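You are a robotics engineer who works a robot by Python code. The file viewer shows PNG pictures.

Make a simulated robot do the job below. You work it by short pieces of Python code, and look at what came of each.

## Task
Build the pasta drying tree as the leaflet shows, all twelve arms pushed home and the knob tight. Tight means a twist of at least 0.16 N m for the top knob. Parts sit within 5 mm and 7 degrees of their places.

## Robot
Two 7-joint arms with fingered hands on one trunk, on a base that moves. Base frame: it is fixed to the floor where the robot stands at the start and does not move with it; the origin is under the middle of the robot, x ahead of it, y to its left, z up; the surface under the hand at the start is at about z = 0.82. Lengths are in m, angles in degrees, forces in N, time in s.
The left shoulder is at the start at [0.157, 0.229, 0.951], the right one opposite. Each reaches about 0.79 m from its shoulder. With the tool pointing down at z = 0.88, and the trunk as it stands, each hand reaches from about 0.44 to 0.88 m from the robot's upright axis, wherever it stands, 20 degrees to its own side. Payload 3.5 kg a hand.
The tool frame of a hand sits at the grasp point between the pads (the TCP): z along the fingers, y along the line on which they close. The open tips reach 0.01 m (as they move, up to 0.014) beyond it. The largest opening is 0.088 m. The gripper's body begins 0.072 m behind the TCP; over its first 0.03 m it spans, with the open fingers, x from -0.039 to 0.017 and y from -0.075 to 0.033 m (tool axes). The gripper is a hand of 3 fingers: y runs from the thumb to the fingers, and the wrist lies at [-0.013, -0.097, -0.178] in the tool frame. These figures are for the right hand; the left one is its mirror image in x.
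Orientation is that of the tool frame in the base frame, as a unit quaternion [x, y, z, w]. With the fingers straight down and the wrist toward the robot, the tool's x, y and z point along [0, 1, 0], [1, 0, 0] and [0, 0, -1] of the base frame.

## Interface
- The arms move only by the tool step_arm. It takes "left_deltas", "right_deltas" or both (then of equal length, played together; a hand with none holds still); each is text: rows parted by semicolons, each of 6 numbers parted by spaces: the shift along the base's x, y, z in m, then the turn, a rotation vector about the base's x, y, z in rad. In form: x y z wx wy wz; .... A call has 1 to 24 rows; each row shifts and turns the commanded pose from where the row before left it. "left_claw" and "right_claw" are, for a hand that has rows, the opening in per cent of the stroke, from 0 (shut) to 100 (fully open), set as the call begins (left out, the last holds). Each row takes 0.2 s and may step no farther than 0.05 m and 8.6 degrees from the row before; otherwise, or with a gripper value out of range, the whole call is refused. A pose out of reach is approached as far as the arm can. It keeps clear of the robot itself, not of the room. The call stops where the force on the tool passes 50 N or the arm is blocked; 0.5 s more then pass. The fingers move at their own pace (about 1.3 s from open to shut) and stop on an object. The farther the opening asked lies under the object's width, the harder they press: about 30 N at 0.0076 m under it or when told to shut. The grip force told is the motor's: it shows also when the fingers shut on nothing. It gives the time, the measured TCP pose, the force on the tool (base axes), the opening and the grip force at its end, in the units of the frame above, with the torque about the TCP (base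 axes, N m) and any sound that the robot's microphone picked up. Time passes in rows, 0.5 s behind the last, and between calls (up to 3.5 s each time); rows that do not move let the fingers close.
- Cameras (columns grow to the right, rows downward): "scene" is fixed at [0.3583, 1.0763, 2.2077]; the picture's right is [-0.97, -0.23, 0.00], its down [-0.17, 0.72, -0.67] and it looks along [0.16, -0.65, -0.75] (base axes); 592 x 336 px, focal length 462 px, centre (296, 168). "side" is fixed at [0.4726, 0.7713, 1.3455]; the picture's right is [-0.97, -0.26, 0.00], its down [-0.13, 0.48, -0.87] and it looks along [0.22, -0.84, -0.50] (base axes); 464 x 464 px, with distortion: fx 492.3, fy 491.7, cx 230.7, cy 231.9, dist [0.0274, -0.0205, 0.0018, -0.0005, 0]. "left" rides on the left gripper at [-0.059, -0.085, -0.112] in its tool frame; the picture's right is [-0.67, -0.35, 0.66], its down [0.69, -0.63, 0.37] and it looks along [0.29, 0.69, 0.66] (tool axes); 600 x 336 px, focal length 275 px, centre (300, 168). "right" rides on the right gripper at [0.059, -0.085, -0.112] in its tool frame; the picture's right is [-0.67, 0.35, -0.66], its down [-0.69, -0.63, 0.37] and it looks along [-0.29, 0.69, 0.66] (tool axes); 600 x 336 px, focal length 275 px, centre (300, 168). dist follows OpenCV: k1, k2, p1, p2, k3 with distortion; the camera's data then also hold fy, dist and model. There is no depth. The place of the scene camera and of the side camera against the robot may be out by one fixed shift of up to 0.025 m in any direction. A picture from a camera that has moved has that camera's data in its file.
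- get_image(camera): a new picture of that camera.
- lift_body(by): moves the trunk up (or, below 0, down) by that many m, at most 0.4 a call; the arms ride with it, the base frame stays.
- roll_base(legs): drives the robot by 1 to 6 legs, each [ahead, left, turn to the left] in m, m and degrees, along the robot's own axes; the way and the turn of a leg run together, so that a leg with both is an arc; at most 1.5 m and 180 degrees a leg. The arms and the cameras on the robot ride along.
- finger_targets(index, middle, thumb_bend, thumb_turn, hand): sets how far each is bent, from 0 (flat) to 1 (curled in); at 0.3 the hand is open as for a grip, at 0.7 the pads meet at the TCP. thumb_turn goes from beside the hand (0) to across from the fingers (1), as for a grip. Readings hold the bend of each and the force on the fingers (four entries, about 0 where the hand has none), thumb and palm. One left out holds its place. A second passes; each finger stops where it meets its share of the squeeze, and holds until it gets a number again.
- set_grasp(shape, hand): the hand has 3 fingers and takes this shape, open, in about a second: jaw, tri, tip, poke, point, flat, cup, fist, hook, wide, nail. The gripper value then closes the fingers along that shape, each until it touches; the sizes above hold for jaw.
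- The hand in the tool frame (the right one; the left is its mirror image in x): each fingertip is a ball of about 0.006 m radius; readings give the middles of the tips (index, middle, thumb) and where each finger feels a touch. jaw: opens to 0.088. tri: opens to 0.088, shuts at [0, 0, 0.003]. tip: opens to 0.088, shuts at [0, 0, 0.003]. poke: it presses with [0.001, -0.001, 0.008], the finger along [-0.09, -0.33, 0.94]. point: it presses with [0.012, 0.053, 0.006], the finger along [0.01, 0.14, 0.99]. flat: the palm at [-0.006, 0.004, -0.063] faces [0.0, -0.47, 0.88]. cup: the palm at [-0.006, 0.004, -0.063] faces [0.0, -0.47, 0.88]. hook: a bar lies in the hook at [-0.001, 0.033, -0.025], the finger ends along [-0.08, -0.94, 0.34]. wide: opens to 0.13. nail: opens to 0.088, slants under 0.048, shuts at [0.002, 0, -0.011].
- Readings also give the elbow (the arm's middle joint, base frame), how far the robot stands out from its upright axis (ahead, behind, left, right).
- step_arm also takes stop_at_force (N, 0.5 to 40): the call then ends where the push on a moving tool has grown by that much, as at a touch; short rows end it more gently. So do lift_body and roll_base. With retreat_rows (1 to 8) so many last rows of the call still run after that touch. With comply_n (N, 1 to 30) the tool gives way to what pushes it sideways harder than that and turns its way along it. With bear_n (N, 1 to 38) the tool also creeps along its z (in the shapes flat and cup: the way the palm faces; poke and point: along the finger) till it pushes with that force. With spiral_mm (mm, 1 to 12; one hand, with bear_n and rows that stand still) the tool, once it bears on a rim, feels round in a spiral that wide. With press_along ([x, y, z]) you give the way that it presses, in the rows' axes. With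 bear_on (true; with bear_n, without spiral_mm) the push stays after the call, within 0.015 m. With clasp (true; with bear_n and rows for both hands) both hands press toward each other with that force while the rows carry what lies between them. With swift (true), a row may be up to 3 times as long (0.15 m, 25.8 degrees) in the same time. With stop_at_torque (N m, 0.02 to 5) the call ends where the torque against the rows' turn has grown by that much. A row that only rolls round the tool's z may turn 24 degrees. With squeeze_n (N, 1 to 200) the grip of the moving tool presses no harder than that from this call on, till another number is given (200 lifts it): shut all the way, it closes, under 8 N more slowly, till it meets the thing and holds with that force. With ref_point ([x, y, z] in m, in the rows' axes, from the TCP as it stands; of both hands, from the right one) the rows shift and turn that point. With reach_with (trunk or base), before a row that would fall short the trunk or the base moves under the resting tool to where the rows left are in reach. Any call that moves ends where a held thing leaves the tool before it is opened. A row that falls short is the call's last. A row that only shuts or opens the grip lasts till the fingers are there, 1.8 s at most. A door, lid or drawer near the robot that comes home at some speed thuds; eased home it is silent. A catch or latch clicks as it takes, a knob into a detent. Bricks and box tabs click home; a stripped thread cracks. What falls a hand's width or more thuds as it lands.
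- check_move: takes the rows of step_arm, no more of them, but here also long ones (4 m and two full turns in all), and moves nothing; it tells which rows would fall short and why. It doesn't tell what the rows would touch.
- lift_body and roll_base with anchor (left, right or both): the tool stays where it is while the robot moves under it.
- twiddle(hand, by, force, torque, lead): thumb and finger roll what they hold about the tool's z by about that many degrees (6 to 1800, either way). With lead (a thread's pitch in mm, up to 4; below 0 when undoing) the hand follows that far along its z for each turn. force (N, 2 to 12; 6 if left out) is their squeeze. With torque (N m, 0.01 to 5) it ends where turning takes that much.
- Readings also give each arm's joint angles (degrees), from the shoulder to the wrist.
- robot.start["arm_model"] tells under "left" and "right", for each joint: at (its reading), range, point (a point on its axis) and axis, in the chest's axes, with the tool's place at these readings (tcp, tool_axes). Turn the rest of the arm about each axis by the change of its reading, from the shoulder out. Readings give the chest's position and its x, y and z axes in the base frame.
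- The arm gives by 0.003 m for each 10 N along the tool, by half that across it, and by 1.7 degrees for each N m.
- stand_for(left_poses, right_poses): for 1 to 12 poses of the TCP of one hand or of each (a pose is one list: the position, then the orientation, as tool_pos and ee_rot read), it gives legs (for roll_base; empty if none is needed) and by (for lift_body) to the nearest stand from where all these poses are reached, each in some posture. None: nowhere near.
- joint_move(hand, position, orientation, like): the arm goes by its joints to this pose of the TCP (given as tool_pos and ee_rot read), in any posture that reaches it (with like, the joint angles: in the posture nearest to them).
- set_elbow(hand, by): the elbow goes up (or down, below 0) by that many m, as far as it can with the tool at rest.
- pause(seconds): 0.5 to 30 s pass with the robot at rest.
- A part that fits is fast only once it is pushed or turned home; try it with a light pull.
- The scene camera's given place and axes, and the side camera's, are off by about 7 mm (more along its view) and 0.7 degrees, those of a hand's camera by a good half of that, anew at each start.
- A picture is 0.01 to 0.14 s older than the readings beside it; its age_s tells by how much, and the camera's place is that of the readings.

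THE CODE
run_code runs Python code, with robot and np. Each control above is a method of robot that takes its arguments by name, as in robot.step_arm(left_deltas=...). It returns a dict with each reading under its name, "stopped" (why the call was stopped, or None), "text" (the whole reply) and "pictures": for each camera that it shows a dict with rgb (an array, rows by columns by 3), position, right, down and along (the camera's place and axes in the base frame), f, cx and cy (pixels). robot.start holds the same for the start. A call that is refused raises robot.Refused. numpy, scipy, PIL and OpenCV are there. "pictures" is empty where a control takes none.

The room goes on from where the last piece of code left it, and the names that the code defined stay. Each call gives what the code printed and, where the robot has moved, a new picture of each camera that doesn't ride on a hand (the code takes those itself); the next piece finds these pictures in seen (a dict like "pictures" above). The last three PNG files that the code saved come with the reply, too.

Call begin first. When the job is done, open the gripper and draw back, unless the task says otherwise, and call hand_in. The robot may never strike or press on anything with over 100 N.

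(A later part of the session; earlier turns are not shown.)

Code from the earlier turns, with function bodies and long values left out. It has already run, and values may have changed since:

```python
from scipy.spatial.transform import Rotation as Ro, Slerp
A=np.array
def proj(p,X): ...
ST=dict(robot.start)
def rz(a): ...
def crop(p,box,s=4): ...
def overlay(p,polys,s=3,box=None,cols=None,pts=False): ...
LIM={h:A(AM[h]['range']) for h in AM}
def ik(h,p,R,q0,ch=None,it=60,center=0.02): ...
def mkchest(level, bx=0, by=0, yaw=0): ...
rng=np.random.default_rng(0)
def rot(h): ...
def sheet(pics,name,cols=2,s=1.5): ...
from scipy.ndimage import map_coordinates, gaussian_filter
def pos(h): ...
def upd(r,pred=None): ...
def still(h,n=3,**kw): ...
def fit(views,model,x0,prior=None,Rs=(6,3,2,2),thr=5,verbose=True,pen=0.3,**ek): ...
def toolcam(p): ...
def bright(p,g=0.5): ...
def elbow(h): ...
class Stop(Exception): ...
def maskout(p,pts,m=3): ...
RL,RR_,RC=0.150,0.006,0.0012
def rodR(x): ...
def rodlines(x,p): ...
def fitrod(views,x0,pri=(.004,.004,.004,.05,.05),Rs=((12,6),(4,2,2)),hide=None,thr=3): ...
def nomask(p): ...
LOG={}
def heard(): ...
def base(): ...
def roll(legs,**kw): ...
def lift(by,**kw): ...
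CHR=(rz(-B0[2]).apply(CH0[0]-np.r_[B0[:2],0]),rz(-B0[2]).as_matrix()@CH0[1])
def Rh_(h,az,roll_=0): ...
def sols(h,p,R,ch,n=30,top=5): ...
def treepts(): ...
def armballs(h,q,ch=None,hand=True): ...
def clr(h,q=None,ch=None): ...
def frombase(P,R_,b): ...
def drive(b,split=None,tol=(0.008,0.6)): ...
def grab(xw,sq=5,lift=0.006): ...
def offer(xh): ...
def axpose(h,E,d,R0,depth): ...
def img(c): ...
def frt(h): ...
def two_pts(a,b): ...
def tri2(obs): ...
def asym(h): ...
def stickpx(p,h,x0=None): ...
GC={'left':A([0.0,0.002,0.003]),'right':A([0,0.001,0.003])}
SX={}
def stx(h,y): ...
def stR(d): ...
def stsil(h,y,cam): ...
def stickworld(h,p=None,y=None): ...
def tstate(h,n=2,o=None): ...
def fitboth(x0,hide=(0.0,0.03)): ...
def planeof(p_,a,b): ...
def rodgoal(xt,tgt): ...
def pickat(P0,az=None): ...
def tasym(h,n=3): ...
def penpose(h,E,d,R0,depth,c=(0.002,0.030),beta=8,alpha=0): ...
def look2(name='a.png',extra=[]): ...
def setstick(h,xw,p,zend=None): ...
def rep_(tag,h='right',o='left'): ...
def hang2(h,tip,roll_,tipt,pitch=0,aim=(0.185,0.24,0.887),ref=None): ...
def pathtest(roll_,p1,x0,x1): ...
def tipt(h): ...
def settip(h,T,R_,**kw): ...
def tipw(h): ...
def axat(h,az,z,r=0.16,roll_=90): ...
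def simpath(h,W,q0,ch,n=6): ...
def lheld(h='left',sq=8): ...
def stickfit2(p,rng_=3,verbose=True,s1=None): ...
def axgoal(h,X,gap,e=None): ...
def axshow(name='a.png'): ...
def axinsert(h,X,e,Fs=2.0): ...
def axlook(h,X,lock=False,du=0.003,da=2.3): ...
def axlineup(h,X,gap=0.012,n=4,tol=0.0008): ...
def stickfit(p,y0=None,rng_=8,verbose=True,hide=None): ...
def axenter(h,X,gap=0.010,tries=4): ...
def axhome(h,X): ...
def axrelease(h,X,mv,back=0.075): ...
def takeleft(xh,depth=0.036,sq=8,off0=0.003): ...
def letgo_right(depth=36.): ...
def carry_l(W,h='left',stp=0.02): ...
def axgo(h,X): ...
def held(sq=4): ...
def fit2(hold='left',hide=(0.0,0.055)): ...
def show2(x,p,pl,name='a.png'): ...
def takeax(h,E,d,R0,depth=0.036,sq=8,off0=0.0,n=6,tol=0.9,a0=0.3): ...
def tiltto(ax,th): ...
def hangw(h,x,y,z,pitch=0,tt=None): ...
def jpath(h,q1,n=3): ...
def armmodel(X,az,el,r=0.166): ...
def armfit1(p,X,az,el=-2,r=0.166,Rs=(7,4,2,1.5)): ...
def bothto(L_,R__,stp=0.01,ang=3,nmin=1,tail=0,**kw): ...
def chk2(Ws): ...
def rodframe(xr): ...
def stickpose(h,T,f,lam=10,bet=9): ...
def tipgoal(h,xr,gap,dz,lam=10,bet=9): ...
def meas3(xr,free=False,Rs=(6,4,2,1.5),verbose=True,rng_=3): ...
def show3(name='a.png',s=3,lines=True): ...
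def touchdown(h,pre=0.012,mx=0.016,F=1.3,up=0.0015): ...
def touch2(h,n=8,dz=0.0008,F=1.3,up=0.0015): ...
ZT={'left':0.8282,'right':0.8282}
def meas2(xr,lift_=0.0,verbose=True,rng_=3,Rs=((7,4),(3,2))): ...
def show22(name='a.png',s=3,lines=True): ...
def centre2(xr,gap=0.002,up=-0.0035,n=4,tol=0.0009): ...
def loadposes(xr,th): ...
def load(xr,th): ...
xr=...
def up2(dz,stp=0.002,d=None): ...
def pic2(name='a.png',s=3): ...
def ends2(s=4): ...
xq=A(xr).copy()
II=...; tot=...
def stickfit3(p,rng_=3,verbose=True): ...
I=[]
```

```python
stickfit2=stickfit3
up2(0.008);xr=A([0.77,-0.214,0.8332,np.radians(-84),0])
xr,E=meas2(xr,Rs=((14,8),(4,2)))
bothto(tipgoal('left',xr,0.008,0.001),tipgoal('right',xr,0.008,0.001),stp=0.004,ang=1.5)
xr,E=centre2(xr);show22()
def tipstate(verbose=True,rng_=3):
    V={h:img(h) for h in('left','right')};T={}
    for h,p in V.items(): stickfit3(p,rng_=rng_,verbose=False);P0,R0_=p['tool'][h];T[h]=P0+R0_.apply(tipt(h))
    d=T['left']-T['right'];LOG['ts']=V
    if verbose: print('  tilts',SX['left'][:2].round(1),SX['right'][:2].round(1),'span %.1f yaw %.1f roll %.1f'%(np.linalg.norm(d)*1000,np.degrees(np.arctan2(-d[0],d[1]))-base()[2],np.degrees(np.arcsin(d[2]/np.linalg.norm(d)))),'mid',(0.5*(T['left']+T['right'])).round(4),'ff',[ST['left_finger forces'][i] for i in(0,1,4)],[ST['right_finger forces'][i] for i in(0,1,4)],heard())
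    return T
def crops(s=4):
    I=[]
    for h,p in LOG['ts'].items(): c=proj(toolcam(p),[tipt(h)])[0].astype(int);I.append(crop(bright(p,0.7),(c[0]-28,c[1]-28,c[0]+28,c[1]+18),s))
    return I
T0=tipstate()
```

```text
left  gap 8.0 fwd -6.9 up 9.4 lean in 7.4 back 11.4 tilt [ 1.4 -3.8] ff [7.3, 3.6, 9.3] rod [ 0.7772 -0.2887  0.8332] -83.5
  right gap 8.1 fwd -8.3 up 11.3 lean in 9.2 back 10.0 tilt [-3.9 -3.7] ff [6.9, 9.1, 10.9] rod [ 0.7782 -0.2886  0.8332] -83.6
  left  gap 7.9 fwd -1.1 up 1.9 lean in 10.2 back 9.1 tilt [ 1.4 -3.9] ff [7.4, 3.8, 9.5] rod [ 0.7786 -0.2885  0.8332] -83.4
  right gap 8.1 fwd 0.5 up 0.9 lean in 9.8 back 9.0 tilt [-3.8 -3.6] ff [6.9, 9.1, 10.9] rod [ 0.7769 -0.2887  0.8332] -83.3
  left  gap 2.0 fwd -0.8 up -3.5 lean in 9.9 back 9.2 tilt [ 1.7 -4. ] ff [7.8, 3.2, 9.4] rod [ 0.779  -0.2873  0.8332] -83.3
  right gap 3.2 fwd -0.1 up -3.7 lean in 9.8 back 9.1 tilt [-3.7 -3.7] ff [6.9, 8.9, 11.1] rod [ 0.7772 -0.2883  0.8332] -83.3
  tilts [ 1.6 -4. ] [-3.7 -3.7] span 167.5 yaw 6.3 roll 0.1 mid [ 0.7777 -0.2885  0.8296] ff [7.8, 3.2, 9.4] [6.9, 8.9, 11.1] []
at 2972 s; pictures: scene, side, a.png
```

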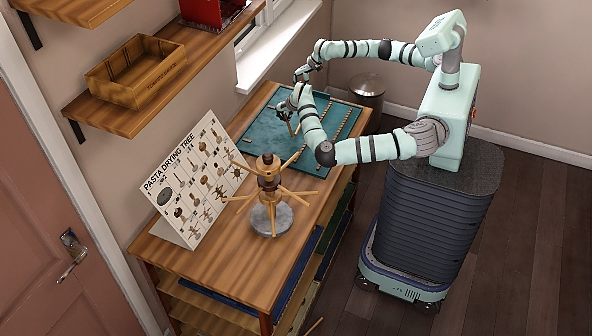

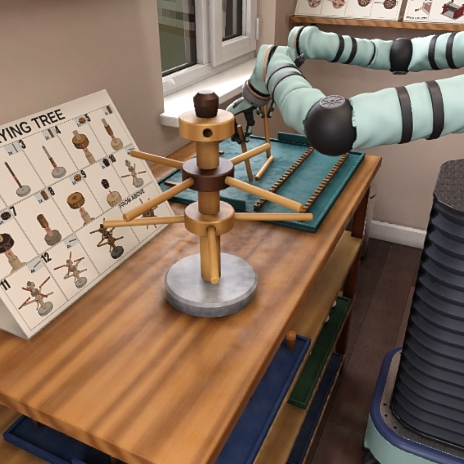

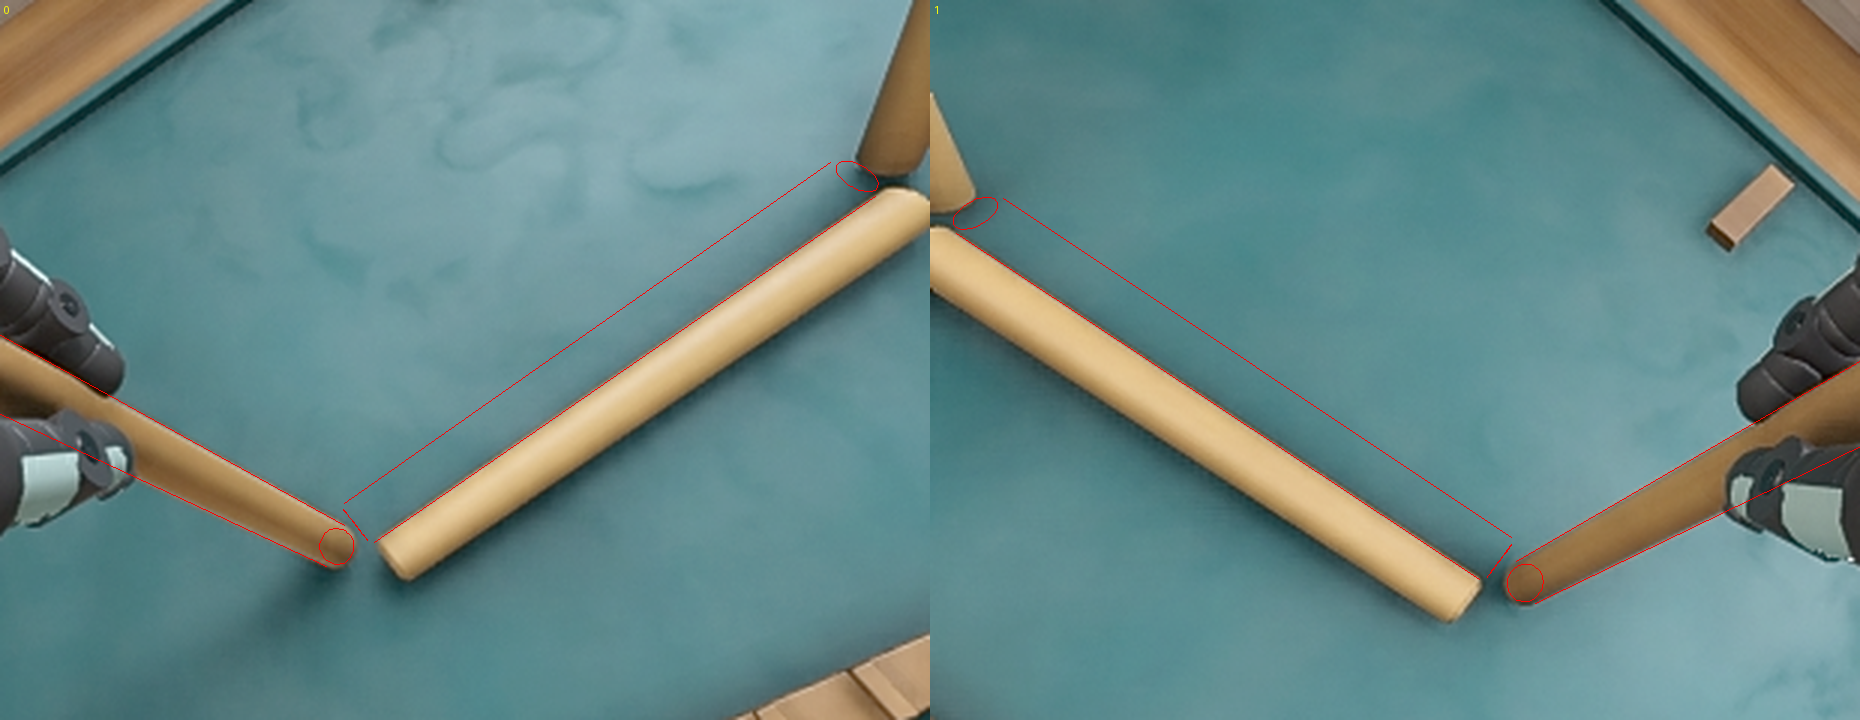

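```python
def findrod(p,x0,df=0.02,da=0.012,dy=6):
    I=p['rgb'].astype(float);Y=gaussian_filter(I[...,0]+0.5*I[...,1]-1.0*I[...,2],0.7);x0=A(x0,float);d0=rodR(x0).apply([1,0,0]);C0=x0[:3]+d0*RL/2
    mk=p.get('mask')
    def sm(P):
        u=proj(p,P);v=map_coordinates(Y,[u[:,1]-0.5,u[:,0]-0.5],order=1,mode='constant',cval=np.nan)
        if mk is not None: v[mk[np.clip(u[:,1],0,335).astype(int),np.clip(u[:,0],0,599).astype(int)]==0]=np.nan
        return v
    ss=np.linspace(-0.068,0.068,12);best=[]
    for y in np.arange(-dy,dy+0.1,1.0):
        d=rz(y).apply(d0);n=np.cross(d,[0,0,1])
        for o in np.arange(-df,df+1e-6,0.0015):
            P=C0+n*o+np.outer(ss,d);sc=np.nanmean(sm(P+n*0.003))+np.nanmean(sm(P-n*0.003))-np.nanmean(sm(P+n*0.010))-np.nanmean(sm(P-n*0.010));best.append((np.nan_to_num(sc,nan=-1e9),y,o))
    sc,y,o=max(best);d=rz(y).apply(d0);n=np.cross(d,[0,0,1]);C=C0+n*o;best=[]
    for t in np.arange(-da,da+1e-6,0.001):
        v=[sm(A([C+d*(t+s*k) for k in(0.072,0.078)])) for s in(1,-1)];best.append((np.nansum([a[0]-a[1] for a in v]),t))
    t=max(best)[1];return two_pts(C+d*(t-RL/2),C+d*(t+RL/2))
def meas2(xr,lift_=0.0,verbose=True,rng_=3,Rs=((3.5,3),(2,2)),**kw):
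    V={h:img(h) for h in('left','right')};E={};XR={}
    for h,s in(('left',1),('right',-1)):
        p=V[h];stickfit3(p,rng_=rng_,verbose=False);xs=stickworld(h,p);T=xs[:3]+rodR(xs).apply([RL,0,0]);u=-rodR(xs).apply([1,0,0])
        x0=A(xr,float).copy();x0[2]=ZT[h]+0.005+lift_;x0[4]=0;pm=maskout(nomask(p),np.concatenate(rodlines(xs,p)),1)
        x=fitrod([pm],findrod(pm,x0,**kw),pri=(.004,.004,1e-6,.04,1e-6),Rs=Rs);XR[h]=x;C,a,f=rodframe(x);v=T-(C+a*s*RL/2);E[h]=A([s*v@a-0.0057,v@f,v[2]])
        if verbose: print('  %-5s gap %.1f fwd %.1f up %.1f'%(h,*(E[h]*1000)),'lean in %.1f back %.1f'%(np.degrees(np.arctan2(s*u@a,u[2])),np.degrees(np.arctan2(u@f,u[2]))),'tilt',SX[h][:2].round(1),'ff',[ST[h+'_finger forces'][i] for i in(0,1,4)],'rod',C.round(4),'%.1f'%np.degrees(x[3]))
    LOG['m2']=(V,XR,{h:stickworld(h,V[h]) for h in V})
    if np.abs(XR['left'][:2]-XR['right'][:2]).max()>0.007: show22();raise Stop('cameras disagree')
    return 0.5*(XR['left']+XR['right']),E
xr,E=centre2(xr,gap=0.006,n=2)
xr,E=centre2(xr,gap=0.002,n=3);show22();T0=tipstate()
```

```text
left  gap 2.9 fwd 11.4 up -3.5 lean in 9.9 back 9.2 tilt [ 1.6 -4. ] ff [7.8, 3.2, 9.4] rod [ 0.7669 -0.2896  0.8332] -83.3
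  right gap 2.9 fwd 12.0 up -3.7 lean in 9.8 back 9.1 tilt [-3.7 -3.7] ff [6.9, 8.9, 11.1] rod [ 0.7651 -0.29    0.8332] -83.3
  left  gap 4.8 fwd 2.9 up -3.5 lean in 9.8 back 9.3 tilt [ 1.8 -4.1] ff [7.9, 3.2, 9.5] rod [ 0.7657 -0.2889  0.8332] -83.3
  right gap 5.1 fwd -0.2 up -4.1 lean in 9.6 back 9.7 tilt [-3.9 -4.4] ff [7.3, 8.9, 11.2] rod [ 0.7654 -0.2902  0.8332] -83.3
  left  gap 4.8 fwd 2.9 up -3.5 lean in 9.8 back 9.3 tilt [ 1.8 -4.1] ff [7.9, 3.2, 9.5] rod [ 0.7657 -0.2889  0.8332] -83.3
  right gap 5.1 fwd -0.2 up -4.1 lean in 9.6 back 9.7 tilt [-3.9 -4.4] ff [7.3, 8.9, 11.2] rod [ 0.7654 -0.2902  0.8332] -83.3
  left  gap 3.1 fwd -0.2 up -3.8 lean in 9.8 back 9.4 tilt [ 1.8 -4.2] ff [7.9, 3.2, 9.4] rod [ 0.766  -0.2899  0.8332] -83.3
  right gap 2.4 fwd -0.6 up -3.7 lean in 9.7 back 9.8 tilt [-3.9 -4.4] ff [7.3, 8.7, 11.1] rod [ 0.7658 -0.2903  0.8332] -83.4
  tilts [ 1.8 -4.2] [-3.9 -4.4] span 167.2 yaw 6.4 roll -0.0 mid [ 0.7654 -0.2898  0.8295] ff [7.9, 3.2, 9.4] [7.3, 8.7, 11.1] []
at 2974 s; pictures: scene, side, a.png
```

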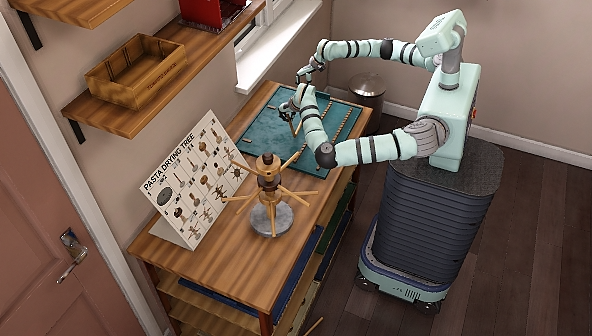

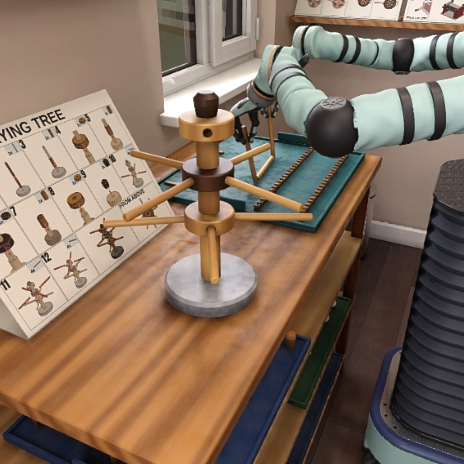

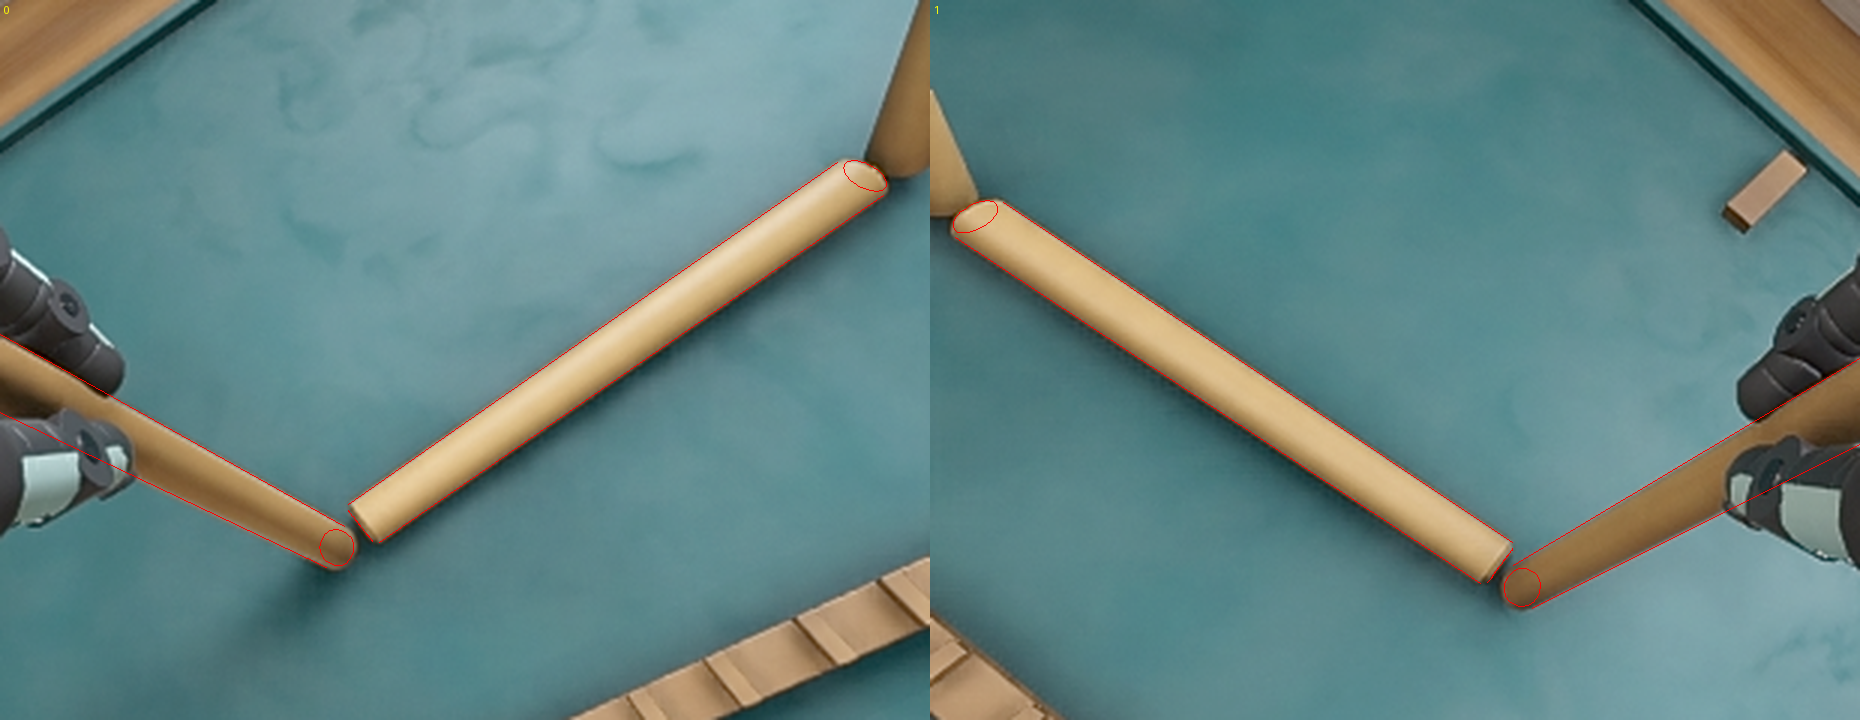

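```python
def loadup(xr,T0,target=11,dth=2.5,n=8):
    C,a,f=rodframe(xr);II=[]
    for k in range(n):
        W=loadposes(xr,dth);bothto(*W,stp=0.003,ang=1.0,tail=2);g=0.5 if k==0 else 1;SX['left'][0]+=dth*g;SX['right'][0]-=dth*g
        T=tipstate();II+=crops()
        if min(SX['left'][1],SX['right'][1])<-11: print('y tilt!');break
        e={h:T0[h]-T[h] for h in T};df=0.5*(e['left']@f-e['right']@f)
        W=[(pos(h)+0.7*f*s*df*(abs(df)>0.001)+[0,0,e[h][2]*(abs(e[h][2])>0.0008)],rot(h)) for h,s in(('left',1),('right',-1))]
        if max(np.linalg.norm(w[0]-pos(h)) for w,h in zip(W,T))>0: bothto(*W,stp=0.001,tail=1)
        if 0.5*(SX['left'][0]-SX['right'][0])>target-1 or max(SX['left'][0],-SX['right'][0])>target+2.5: break
    return II
II=loadup(xr,T0)
up2(0.008);tipstate();II+=crops()
upd(robot.pause(seconds=3));tipstate();II+=crops()
sheet(II,'a.png',cols=8,s=1)
```

```text
tilts [ 2.7 -4.3] [-5.1 -4.8] span 161.5 yaw 6.4 roll 0.1 mid [ 0.7655 -0.2896  0.8302] ff [8.0, 3.6, 9.3] [7.2, 9.0, 11.2] []
  tilts [ 5.  -3.8] [-7.9 -5.6] span 160.4 yaw 5.7 roll -0.3 mid [ 0.7656 -0.2907  0.8302] ff [11.1, 9.4, 9.4] [7.3, 9.4, 11.3] []
  tilts [ 4.  -3.1] [-13.6  -8.2] span 161.1 yaw 4.1 roll 1.0 mid [ 0.7648 -0.2963  0.8303] ff [10.8, 10.6, 9.1] [6.3, 9.0, 11.2] []
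  tilts [ 4.6 -4.7] [-13.  -8.] span 161.8 yaw 7.0 roll -0.1 mid [ 0.763  -0.2946  0.8372] ff [9.8, 8.3, 9.0] [5.1, 8.4, 10.6] []
  tilts [ 5.8 -4.3] [-11.7  -7.7] span 161.3 yaw 6.9 roll -0.4 mid [ 0.7634 -0.2922  0.837 ] ff [10.2, 7.7, 9.8] [7.1, 9.2, 10.5] []
at 2985 s; pictures: scene, side, a.png
```

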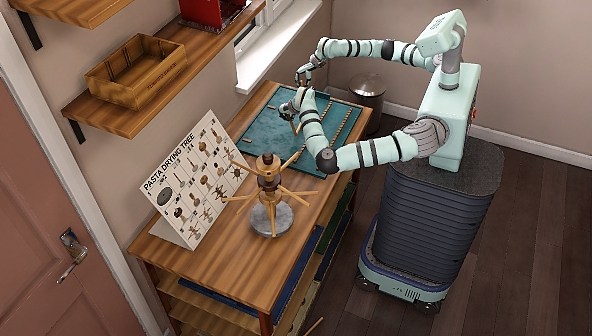

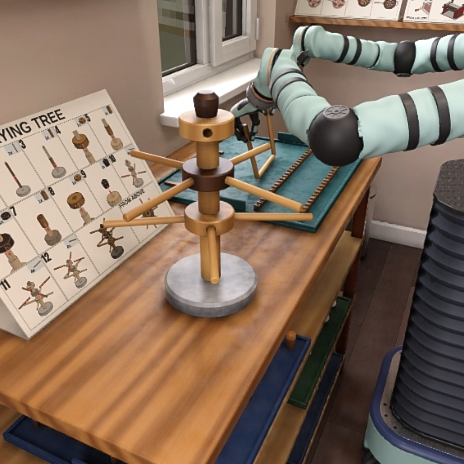

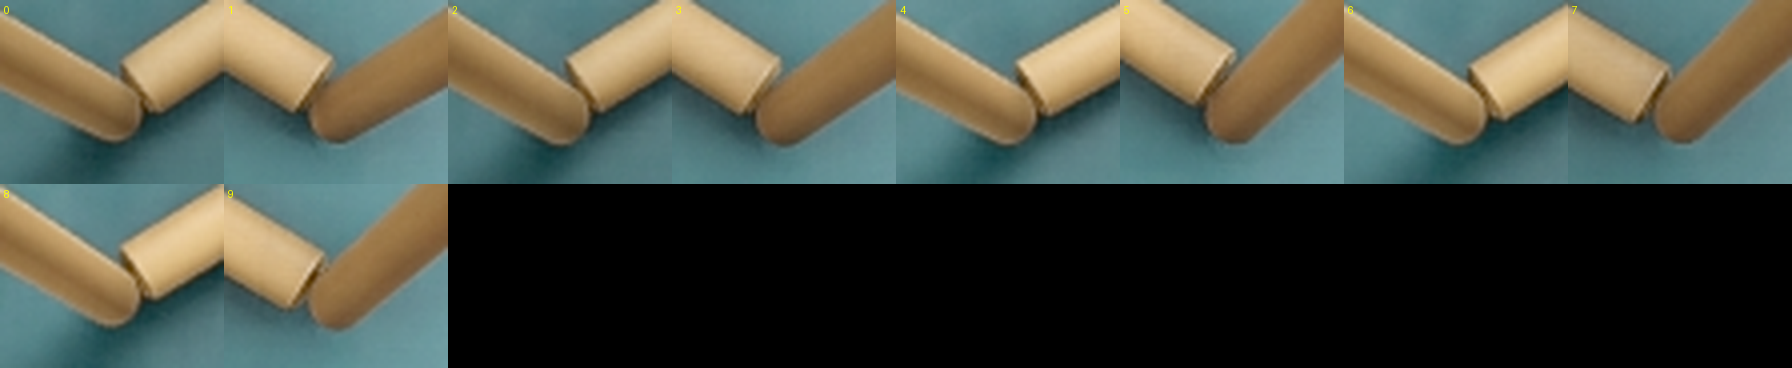

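```python
II=[]
for k in range(4):
    up2(0,0.004,d=[0.008*(1 if k%2 else -1),0,0]);upd(robot.pause(seconds=2));tipstate()
II+=crops();up2(-0.002)
for k in range(10):
    bothto(*loadposes(xr,-0.5),stp=0.003,ang=0.3,tail=3);SX['left'][0]-=0.5;SX['right'][0]+=0.5;print((k+1)*0.5,end='');T=tipstate();II+=crops()
    if np.linalg.norm(T['left']-T['right'])<0.158: break
sheet(II,'a.png',cols=8,s=1)
```

```text
tilts [ 4.2 -4.3] [-13.1  -7.6] span 161.1 yaw 6.9 roll -0.2 mid [ 0.7559 -0.2953  0.8371] ff [13.0, 11.5, 9.9] [7.2, 9.5, 10.3] []
  tilts [ 4.2 -4.4] [-13.4  -7.6] span 161.4 yaw 7.1 roll -0.2 mid [ 0.7641 -0.2959  0.837 ] ff [12.9, 11.4, 9.9] [7.2, 9.5, 10.6] []
  tilts [ 4.5 -5.3] [-13.3  -7. ] span 161.7 yaw 8.3 roll -0.0 mid [ 0.7556 -0.2959  0.8373] ff [10.9, 9.8, 9.2] [6.6, 10.1, 10.3] []
  tilts [ 4.4 -5.3] [-13.3  -7. ] span 161.1 yaw 8.2 roll 0.2 mid [ 0.7634 -0.296   0.8375] ff [10.7, 9.6, 9.3] [6.9, 9.7, 10.1] []
0.5  tilts [ 4.2 -5.2] [-12.9  -7.1] span 161.0 yaw 7.7 roll 0.2 mid [ 0.7629 -0.2964  0.8352] ff [10.8, 9.5, 9.3] [7.5, 9.2, 10.2] []
1.0  tilts [ 3.5 -5.1] [-12.  -7.] span 159.5 yaw 7.8 roll 0.2 mid [ 0.764  -0.2956  0.835 ] ff [10.6, 9.1, 9.3] [7.0, 9.0, 10.1] []
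1.5  tilts [ 3.2 -5.1] [-10.9  -7. ] span 159.6 yaw 8.1 roll 0.2 mid [ 0.7642 -0.2948  0.8352] ff [10.7, 8.9, 9.3] [6.8, 8.8, 10.1] []
2.0  tilts [ 2.6 -5.5] [-10.9  -7.1] span 159.9 yaw 8.1 roll 0.4 mid [ 0.7636 -0.2955  0.8353] ff [10.6, 8.6, 9.4] [5.2, 8.4, 10.0] []
2.5  tilts [ 2.3 -5.3] [-10.4  -7.1] span 159.7 yaw 7.9 roll 0.1 mid [ 0.7633 -0.2946  0.8352] ff [10.6, 8.4, 9.3] [5.4, 8.3, 9.9] []
3.0  tilts [ 2.9 -3.4] [-9.4 -7. ] span 161.3 yaw 6.7 roll -0.4 mid [ 0.7642 -0.2929  0.8347] ff [8.7, 4.8, 8.8] [5.2, 8.3, 9.9] []
3.5  tilts [ 2.9 -3.4] [-9.3 -7. ] span 162.3 yaw 6.4 roll -0.6 mid [ 0.7649 -0.2928  0.8348] ff [8.7, 4.9, 8.9] [5.2, 8.2, 9.7] []
4.0  tilts [ 2.7 -2.6] [-8.8 -7. ] span 162.3 yaw 6.2 roll -0.7 mid [ 0.7655 -0.2926  0.8342] ff [8.8, 4.9, 8.9] [5.3, 8.1, 9.7] []
4.5  tilts [ 2.7 -2.7] [-7.4 -6.3] span 162.4 yaw 6.5 roll -0.6 mid [ 0.7659 -0.2916  0.834 ] ff [8.7, 5.4, 9.0] [6.5, 8.5, 10.3] []
5.0  tilts [ 2.4 -3.5] [-7.2 -6.2] span 164.3 yaw 7.1 roll -0.4 mid [ 0.7647 -0.2915  0.8344] ff [8.6, 5.6, 9.0] [6.6, 8.5, 10.2] []
at 3010 s; pictures: scene, side, a.png
```

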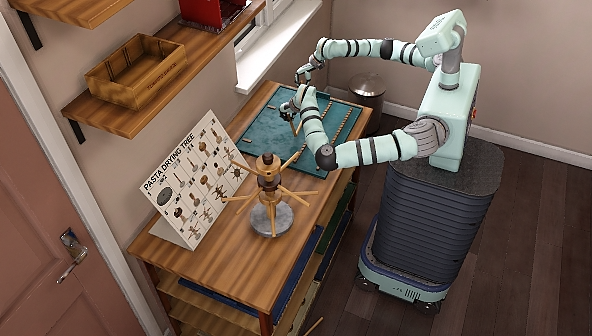

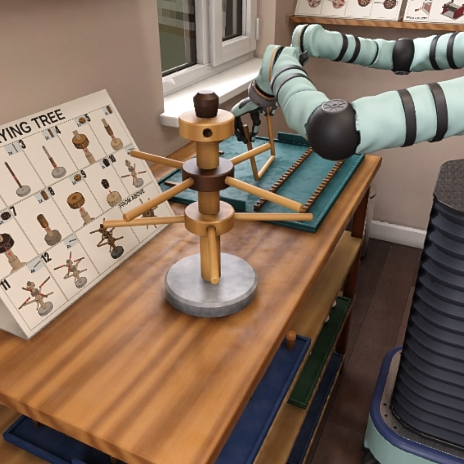

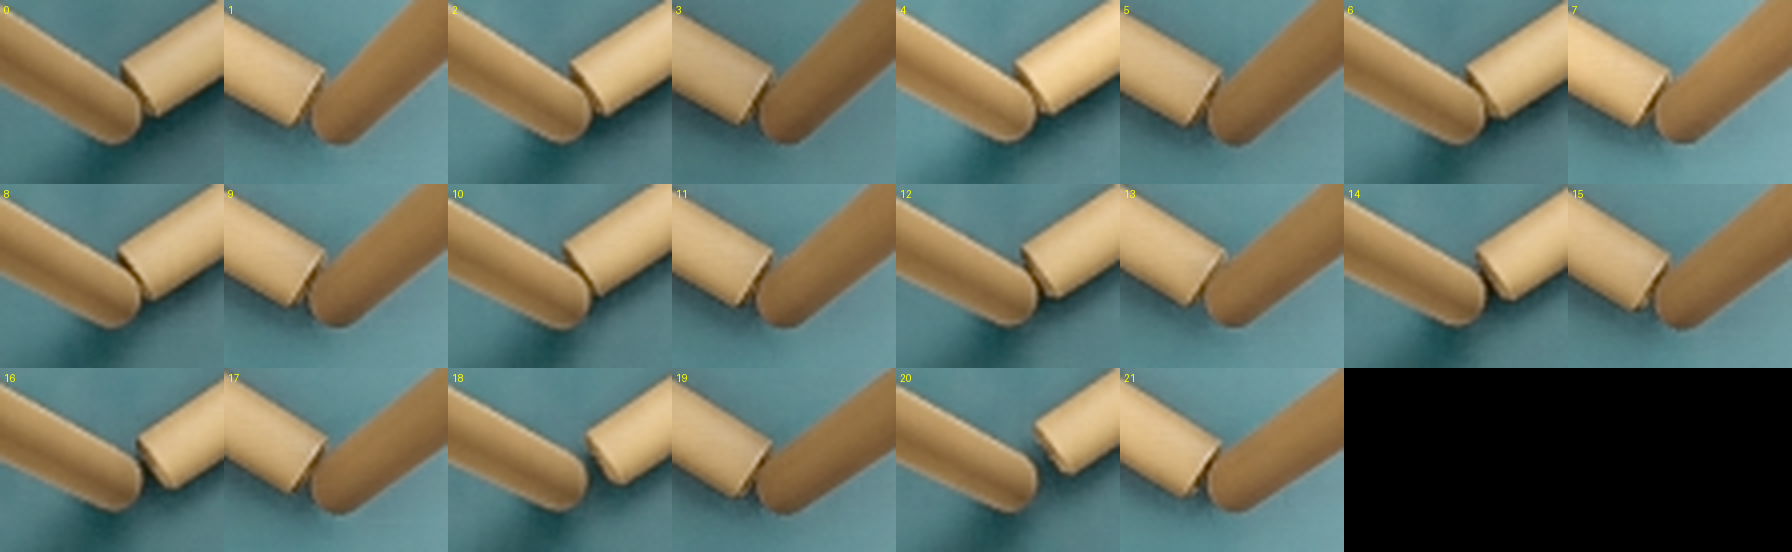

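```python
def pose90(h,T,lam=16,bet=-9,tilt=(0,0),ov=35,f=A([1.,0,0]),roll_=90):
    """robot-frame pose; stick leans 'lam' inward, 'bet' backward; tool y outward"""
    s=1 if h=='left' else -1;a=np.cross([0,0,1],f);dv=-a*s*np.tan(np.radians(lam))-f*np.tan(np.radians(bet))-A([0,0,1.]);dv/=np.linalg.norm(dv)
    d=A([np.tan(np.radians(tilt[0])),np.tan(np.radians(tilt[1])),1]);d/=np.linalg.norm(d)
    R_=Ro.align_vectors([dv,rz(s*roll_).apply(f)],[d,[0,1,0]],weights=[np.inf,1])[0];return A(T)-R_.apply(A([0,0.002,0.003])+d*(RL-ov/1000)),R_
print(CHR[0].round(3))
for x in(0.32,0.35,0.38):
  for lam,tl in((16,0),(16,12),(22,0),(22,12)):
    P,R_=pose90('left',[x,0.081,0.002],lam,-9,(0,tl));print(x,lam,tl,end='');ss=sols('left',P,R_,CHR,n=8,top=1)
    if not ss: print()
```

```text
[ 0.127 -0.001  0.887]
0.32 16 0   12 [  49.   -7. -128.   14. -147.   50.   -4.] [0.22 0.15 0.58]
0.32 16 12   25 [  54.    7. -122.   38.   37.  -44. -145.] [0.27 0.22 0.58]
0.32 22 0   7 [ 28.  -8. -10.  30. -41. -42. 165.] [0.17 0.18 0.57]
0.32 22 12   15 [ 26.   5. -34.  39. -10. -35. 157.] [0.16 0.24 0.56]
0.35 16 0
0.35 16 12   19 [  57.    4. -128.   33.   46.  -39. -149.] [0.28 0.2  0.58]
0.35 22 0   21 [ 37.  -2. -37.  23. 140.  46. -29.] [0.21 0.19 0.57]
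0.35 22 12   19 [  57.    8. -128.   35.   35.  -30. -144.] [0.28 0.22 0.58]
0.38 16 0
0.38 16 12   17 [ 37.  -6.  -6.  25. -31. -36. 152.] [0.21 0.18 0.57]
0.38 22 0
0.38 22 12   12 [  56.    7. -123.   27.   42.  -26. -160.] [0.28 0.22 0.58]
at 3010 s; pictures: none, as the robot has not moved
```

```python
print(CHR[1].round(2),mkchest(0.0)[0],mkchest(0.456)[0],mkchest(0.456)[1].round(2))
def manifold(h,P,R_,ch,n=40):
    out=[]
    lo,hi=LIM[h].T
    for i in range(n):
        q,e,m=ik(h,P,R_,rng.uniform(lo+10,hi-10),ch,it=40,center=0)
        if e<6e-4: out.append((q,m))
    out.sort(key=lambda a:(np.sign(a[0][5]),np.sign(a[0][6]),a[0][2]));last=None
    for q,m in out:
        if m>6 and(last is None or np.abs(q-last).max()>22): print('    ',q.round().astype(int).tolist(),round(m));last=q
for nm,T,ch,bet in[('floor',[0.35,0.081,0.002],CHR,-9),('low+.15',[0.37,0.081,0.15],CHR,-12),('top .62',[0.42,0.081,0.62],mkchest(0.456),-15),('top tray',[0.58,0.081,0.87],mkchest(0.456),-15)]:
    print(nm);manifold('left',*pose90('left',T,18,bet,(0,12)),ch,n=70)
```

```text
[[ 0.86  0.    0.51]
 [-0.    1.    0.  ]
 [-0.51 -0.    0.86]] [0.1298 0.     0.8843] [-0.032   0.      1.3603] [[ 1.    0.   -0.01]
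 [ 0.    1.    0.  ]
 [ 0.01  0.    1.  ]]
floor
     [58, 5, -133, 34, 45, -35, -145] 14
     [49, 10, -99, 35, 27, -41, -162] 10
     [33, 4, -41, 34, -7, -41, 166] 6
     [30, -13, 18, 34, -44, -29, 133] 10
     [34, 4, -43, 34, 153, 41, -34] 11
     [30, -2, -20, 34, 141, 38, -46] 21
low+.15
     [79, 26, -128, 93, 43, -72, -117] 19
     [61, 35, -102, 94, 37, -81, -137] 35
     [9, 7, -27, 93, 2, -77, 149] 23
     [3, -13, -8, 92, -10, -66, 123] 10
     [29, 30, -60, 94, 152, 85, -42] 12
     [14, 16, -37, 93, 143, 81, -63] 21
top .62
     [24, 12, -59, 51, 30, -63, 164] 8
     [16, 3, -34, 51, 13, -64, 148] 24
     [11, -8, -9, 50, -4, -61, 132] 15
     [48, 13, -114, 51, -146, 47, -14] 18
top tray
     [49, 22, -49, 67, 66, -100, 166] 6
     [38, -15, 14, 67, 7, -105, 128] 8
     [88, 24, -125, 67, -99, 50, -37] 22
     [76, 30, -101, 68, -124, 67, -44] 40
     [58, 28, -67, 68, -156, 90, -62] 8
     [39, 5, -17, 67, 149, 110, -100] 15
     [38, -14, 13, 66, 122, 105, -118] 9
at 3010 s; pictures: none, as the robot has not moved
```

```python
PG=dict(roll=75,lam=20,bet=-8)
def stickpose(h,T,f,lam=None,bet=None,roll_=None):
    lam=PG['lam'] if lam is None else lam;bet=PG['bet'] if bet is None else bet;roll_=PG['roll'] if roll_ is None else roll_
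    s=1 if h=='left' else -1;a=np.cross([0,0,1],f);dv=-a*s*np.tan(np.radians(lam))-f*np.tan(np.radians(bet))-A([0,0,1.]);dv/=np.linalg.norm(dv)
    R_=Ro.align_vectors([dv,rz(s*roll_).apply(f)],[stx(h,SX[h])[1],[0,1,0]],weights=[np.inf,1])[0];return A(T)-R_.apply(tipt(h)),R_
def tipgoal(h,xr,gap,dz,**kw):
    s=1 if h=='left' else -1;C,a,f=rodframe(xr);return stickpose(h,C+a*s*(RL/2+0.0057+gap)+[0,0,dz],f,**kw)
up2(0.03,0.005)
# let the fingers settle the sticks
for h,sq in(('right',10),('left',12.5)):
    still(h,3,claw=0,squeeze_n=sq,q=True);still(h,5,q=True)
tipstate()
Ws=[(tipgoal('left',xr,0.02,0.035,roll_=r_,lam=l_,bet=b_),tipgoal('right',xr,0.02,0.035,roll_=r_,lam=l_,bet=b_)) for r_,l_,b_ in((25,13,3),(50,17,-3),(75,20,-8))]
print(chk2(Ws))
for h,k in(('left',0),('right',1)): simpath(h,[(pos(h),rot(h))]+[w[k] for w in Ws],ST[h+'_joint angles'],None)
```

```text
tilts [ 2.  -3.5] [-6.  -6.2] span 161.5 yaw 7.4 roll -0.7 mid [ 0.7646 -0.2908  0.865 ] ff [8.2, 4.2, 7.8] [7.5, 9.6, 8.6] []
every row is in reach
   [ 0.754 -0.163  0.983] e 0.0000 m 40 [  82.   48.  -61.   96.   87. -107.  132.] elbow [0.51 0.08 1.13] clr (np.float64(0.069), np.float64(0.175))
   [ 0.742 -0.158  0.981] e 0.0001 m 7 [  95.   49.  -78.   97.   99. -110.  165.] elbow [0.51 0.07 1.18] clr (np.float64(0.106), np.float64(0.171))
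   [ 0.732 -0.155  0.979] e 0.0001 m 1 [ 132.   37. -131.   91.  125.  -72.  171.] elbow [ 0.49 -0.03  1.32] clr (np.float64(0.173), np.float64(0.165))
   [ 0.785 -0.414  0.983] e 0.0000 m 52 [ 75.  47. -51.  92.  78. -94. 109.] elbow [ 0.5  -0.67  1.1 ] clr (np.float64(0.401), np.float64(0.173))
   [ 0.775 -0.423  0.981] e 0.0000 m 28 [  78.   46.  -56.   95.   82. -110.  144.] elbow [ 0.51 -0.66  1.11] clr (np.float64(0.397), np.float64(0.17))
   [ 0.767 -0.43   0.978] e 0.0024 m 0 [  96.   48.  -80.   91.  100. -108.  172.] elbow [ 0.52 -0.64  1.18] clr (np.float64(0.413), np.float64(0.164))
at 3016 s; pictures: scene, side
```

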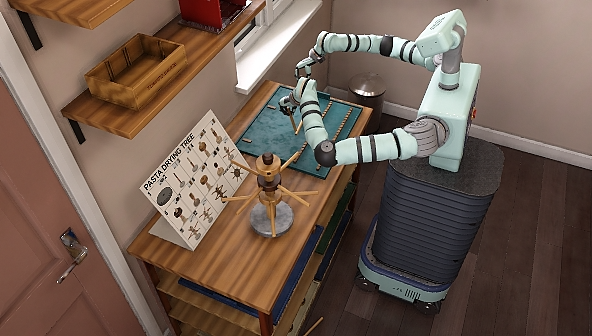

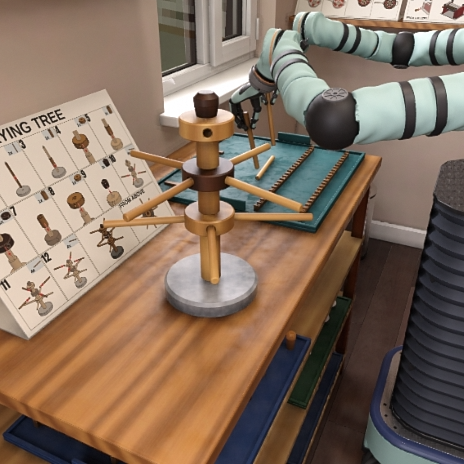

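```python
lift(0.2,anchor='both');print(tipw('left'),tipw('right'),A(ST['left_joint angles']).round())
roll([[0,0,6.0]],anchor='both');print(tipw('left'),tipw('right'),A(ST['left_joint angles']).round(),A(ST['right_joint angles']).round(),elbow('left'),elbow('right'))
tipstate()
Ws=[(tipgoal('left',xr,0.02,0.035,roll_=r_,lam=l_,bet=b_),tipgoal('right',xr,0.02,0.035,roll_=r_,lam=l_,bet=b_)) for r_,l_,b_ in((25,13,3),(50,17,-3),(75,20,-8))]
print(chk2(Ws));manifold('left',*Ws[-1][0],None,n=60)
```

```text
trunk [-0.419, 0.035] [ 0.136 -0.292  1.345]  []
[ 0.7536 -0.2099  0.8635] [ 0.7742 -0.3708  0.8646] [ 57.  29. -61.  62.  61. -58.  76.]
base [ 0.161 -0.292  6.5  ]  []
[ 0.7554 -0.2089  0.8644] [ 0.7743 -0.3708  0.8648] [ 62.  18. -62.  51.  62. -55.  67.] [ 53.  31. -49.  54.  72. -54.  46.] [ 0.4311 -0.0026  1.2223] [ 0.4719 -0.5909  1.2105]
  tilts [ 0.9 -2.3] [-6.3 -5.9] span 161.0 yaw -0.6 roll -0.1 mid [ 0.7665 -0.2909  0.8646] ff [8.2, 4.8, 7.7] [6.0, 9.1, 8.6] []
every row is in reach
     [65, 14, -65, 51, 69, -98, 160] 12
     [55, 6, -38, 50, 47, -106, 151] 21
     [50, -5, -13, 50, 21, -106, 139] 18
     [91, 10, -128, 50, -98, 63, -56] 19
     [82, 15, -104, 51, -127, 78, -62] 37
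     [72, 16, -83, 51, -150, 89, -71] 14
     [53, 2, -31, 50, 151, 107, -100] 13
     [50, -12, 3, 50, 120, 102, -114] 11
at 3021 s; pictures: scene, side
```

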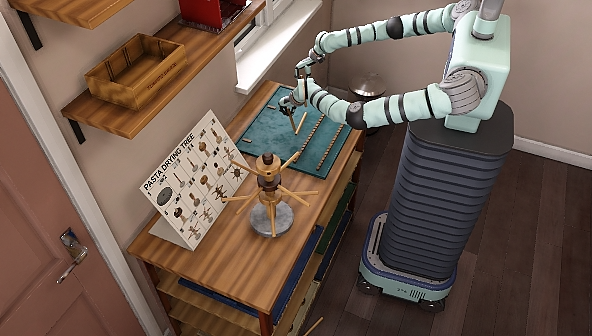

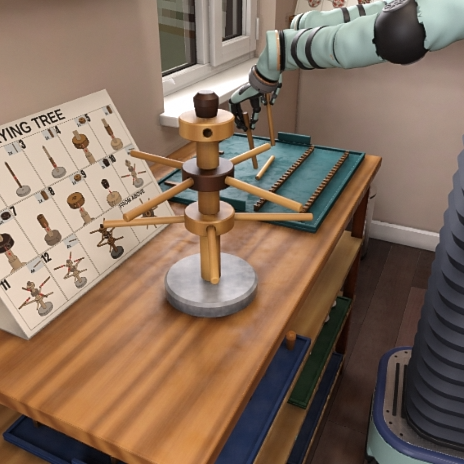

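```python
for w in Ws:
    r=bothto(*w,stp=0.01,ang=4);print(A(ST['left_joint angles']).round(),A(ST['right_joint angles']).round())
tipstate(rng_=5)
W=(tipgoal('left',xr,0.012,0.004),tipgoal('right',xr,0.012,0.004));print(chk2([W]));bothto(*W,stp=0.005,stop_at_force=2.5)
V={h:img(h) for h in('left','right')}
sheet([overlay(bright(V[h],0.7),rodlines(stickworld(h,V[h]),V[h])+rodlines(xr,V[h]),3,box=(250,96,560,336) if h=='left' else (40,96,350,336),cols=['red']) for h in V],'a.png',s=1)
```

```text
[ 60.  18. -60.  58.  53. -76. 105.] [ 46.  34. -48.  72.  48. -68.  93.]
[ 58.  15. -57.  59.  53. -92. 134.] [ 44.  30. -43.  74.  42. -87. 124.]
[  58.   10.  -49.   52.   57. -105.  157.] [  43.   23.  -36.   70.   44. -104.  148.]
  tilts [ 0.5 -2.3] [-6.3 -5. ] span 203.2 yaw 0.6 roll 0.1 mid [ 0.7669 -0.2912  0.868 ] ff [7.8, 5.5, 7.9] [5.6, 8.1, 8.4] []
every row is in reach
at 3029 s; pictures: scene, side, a.png
```

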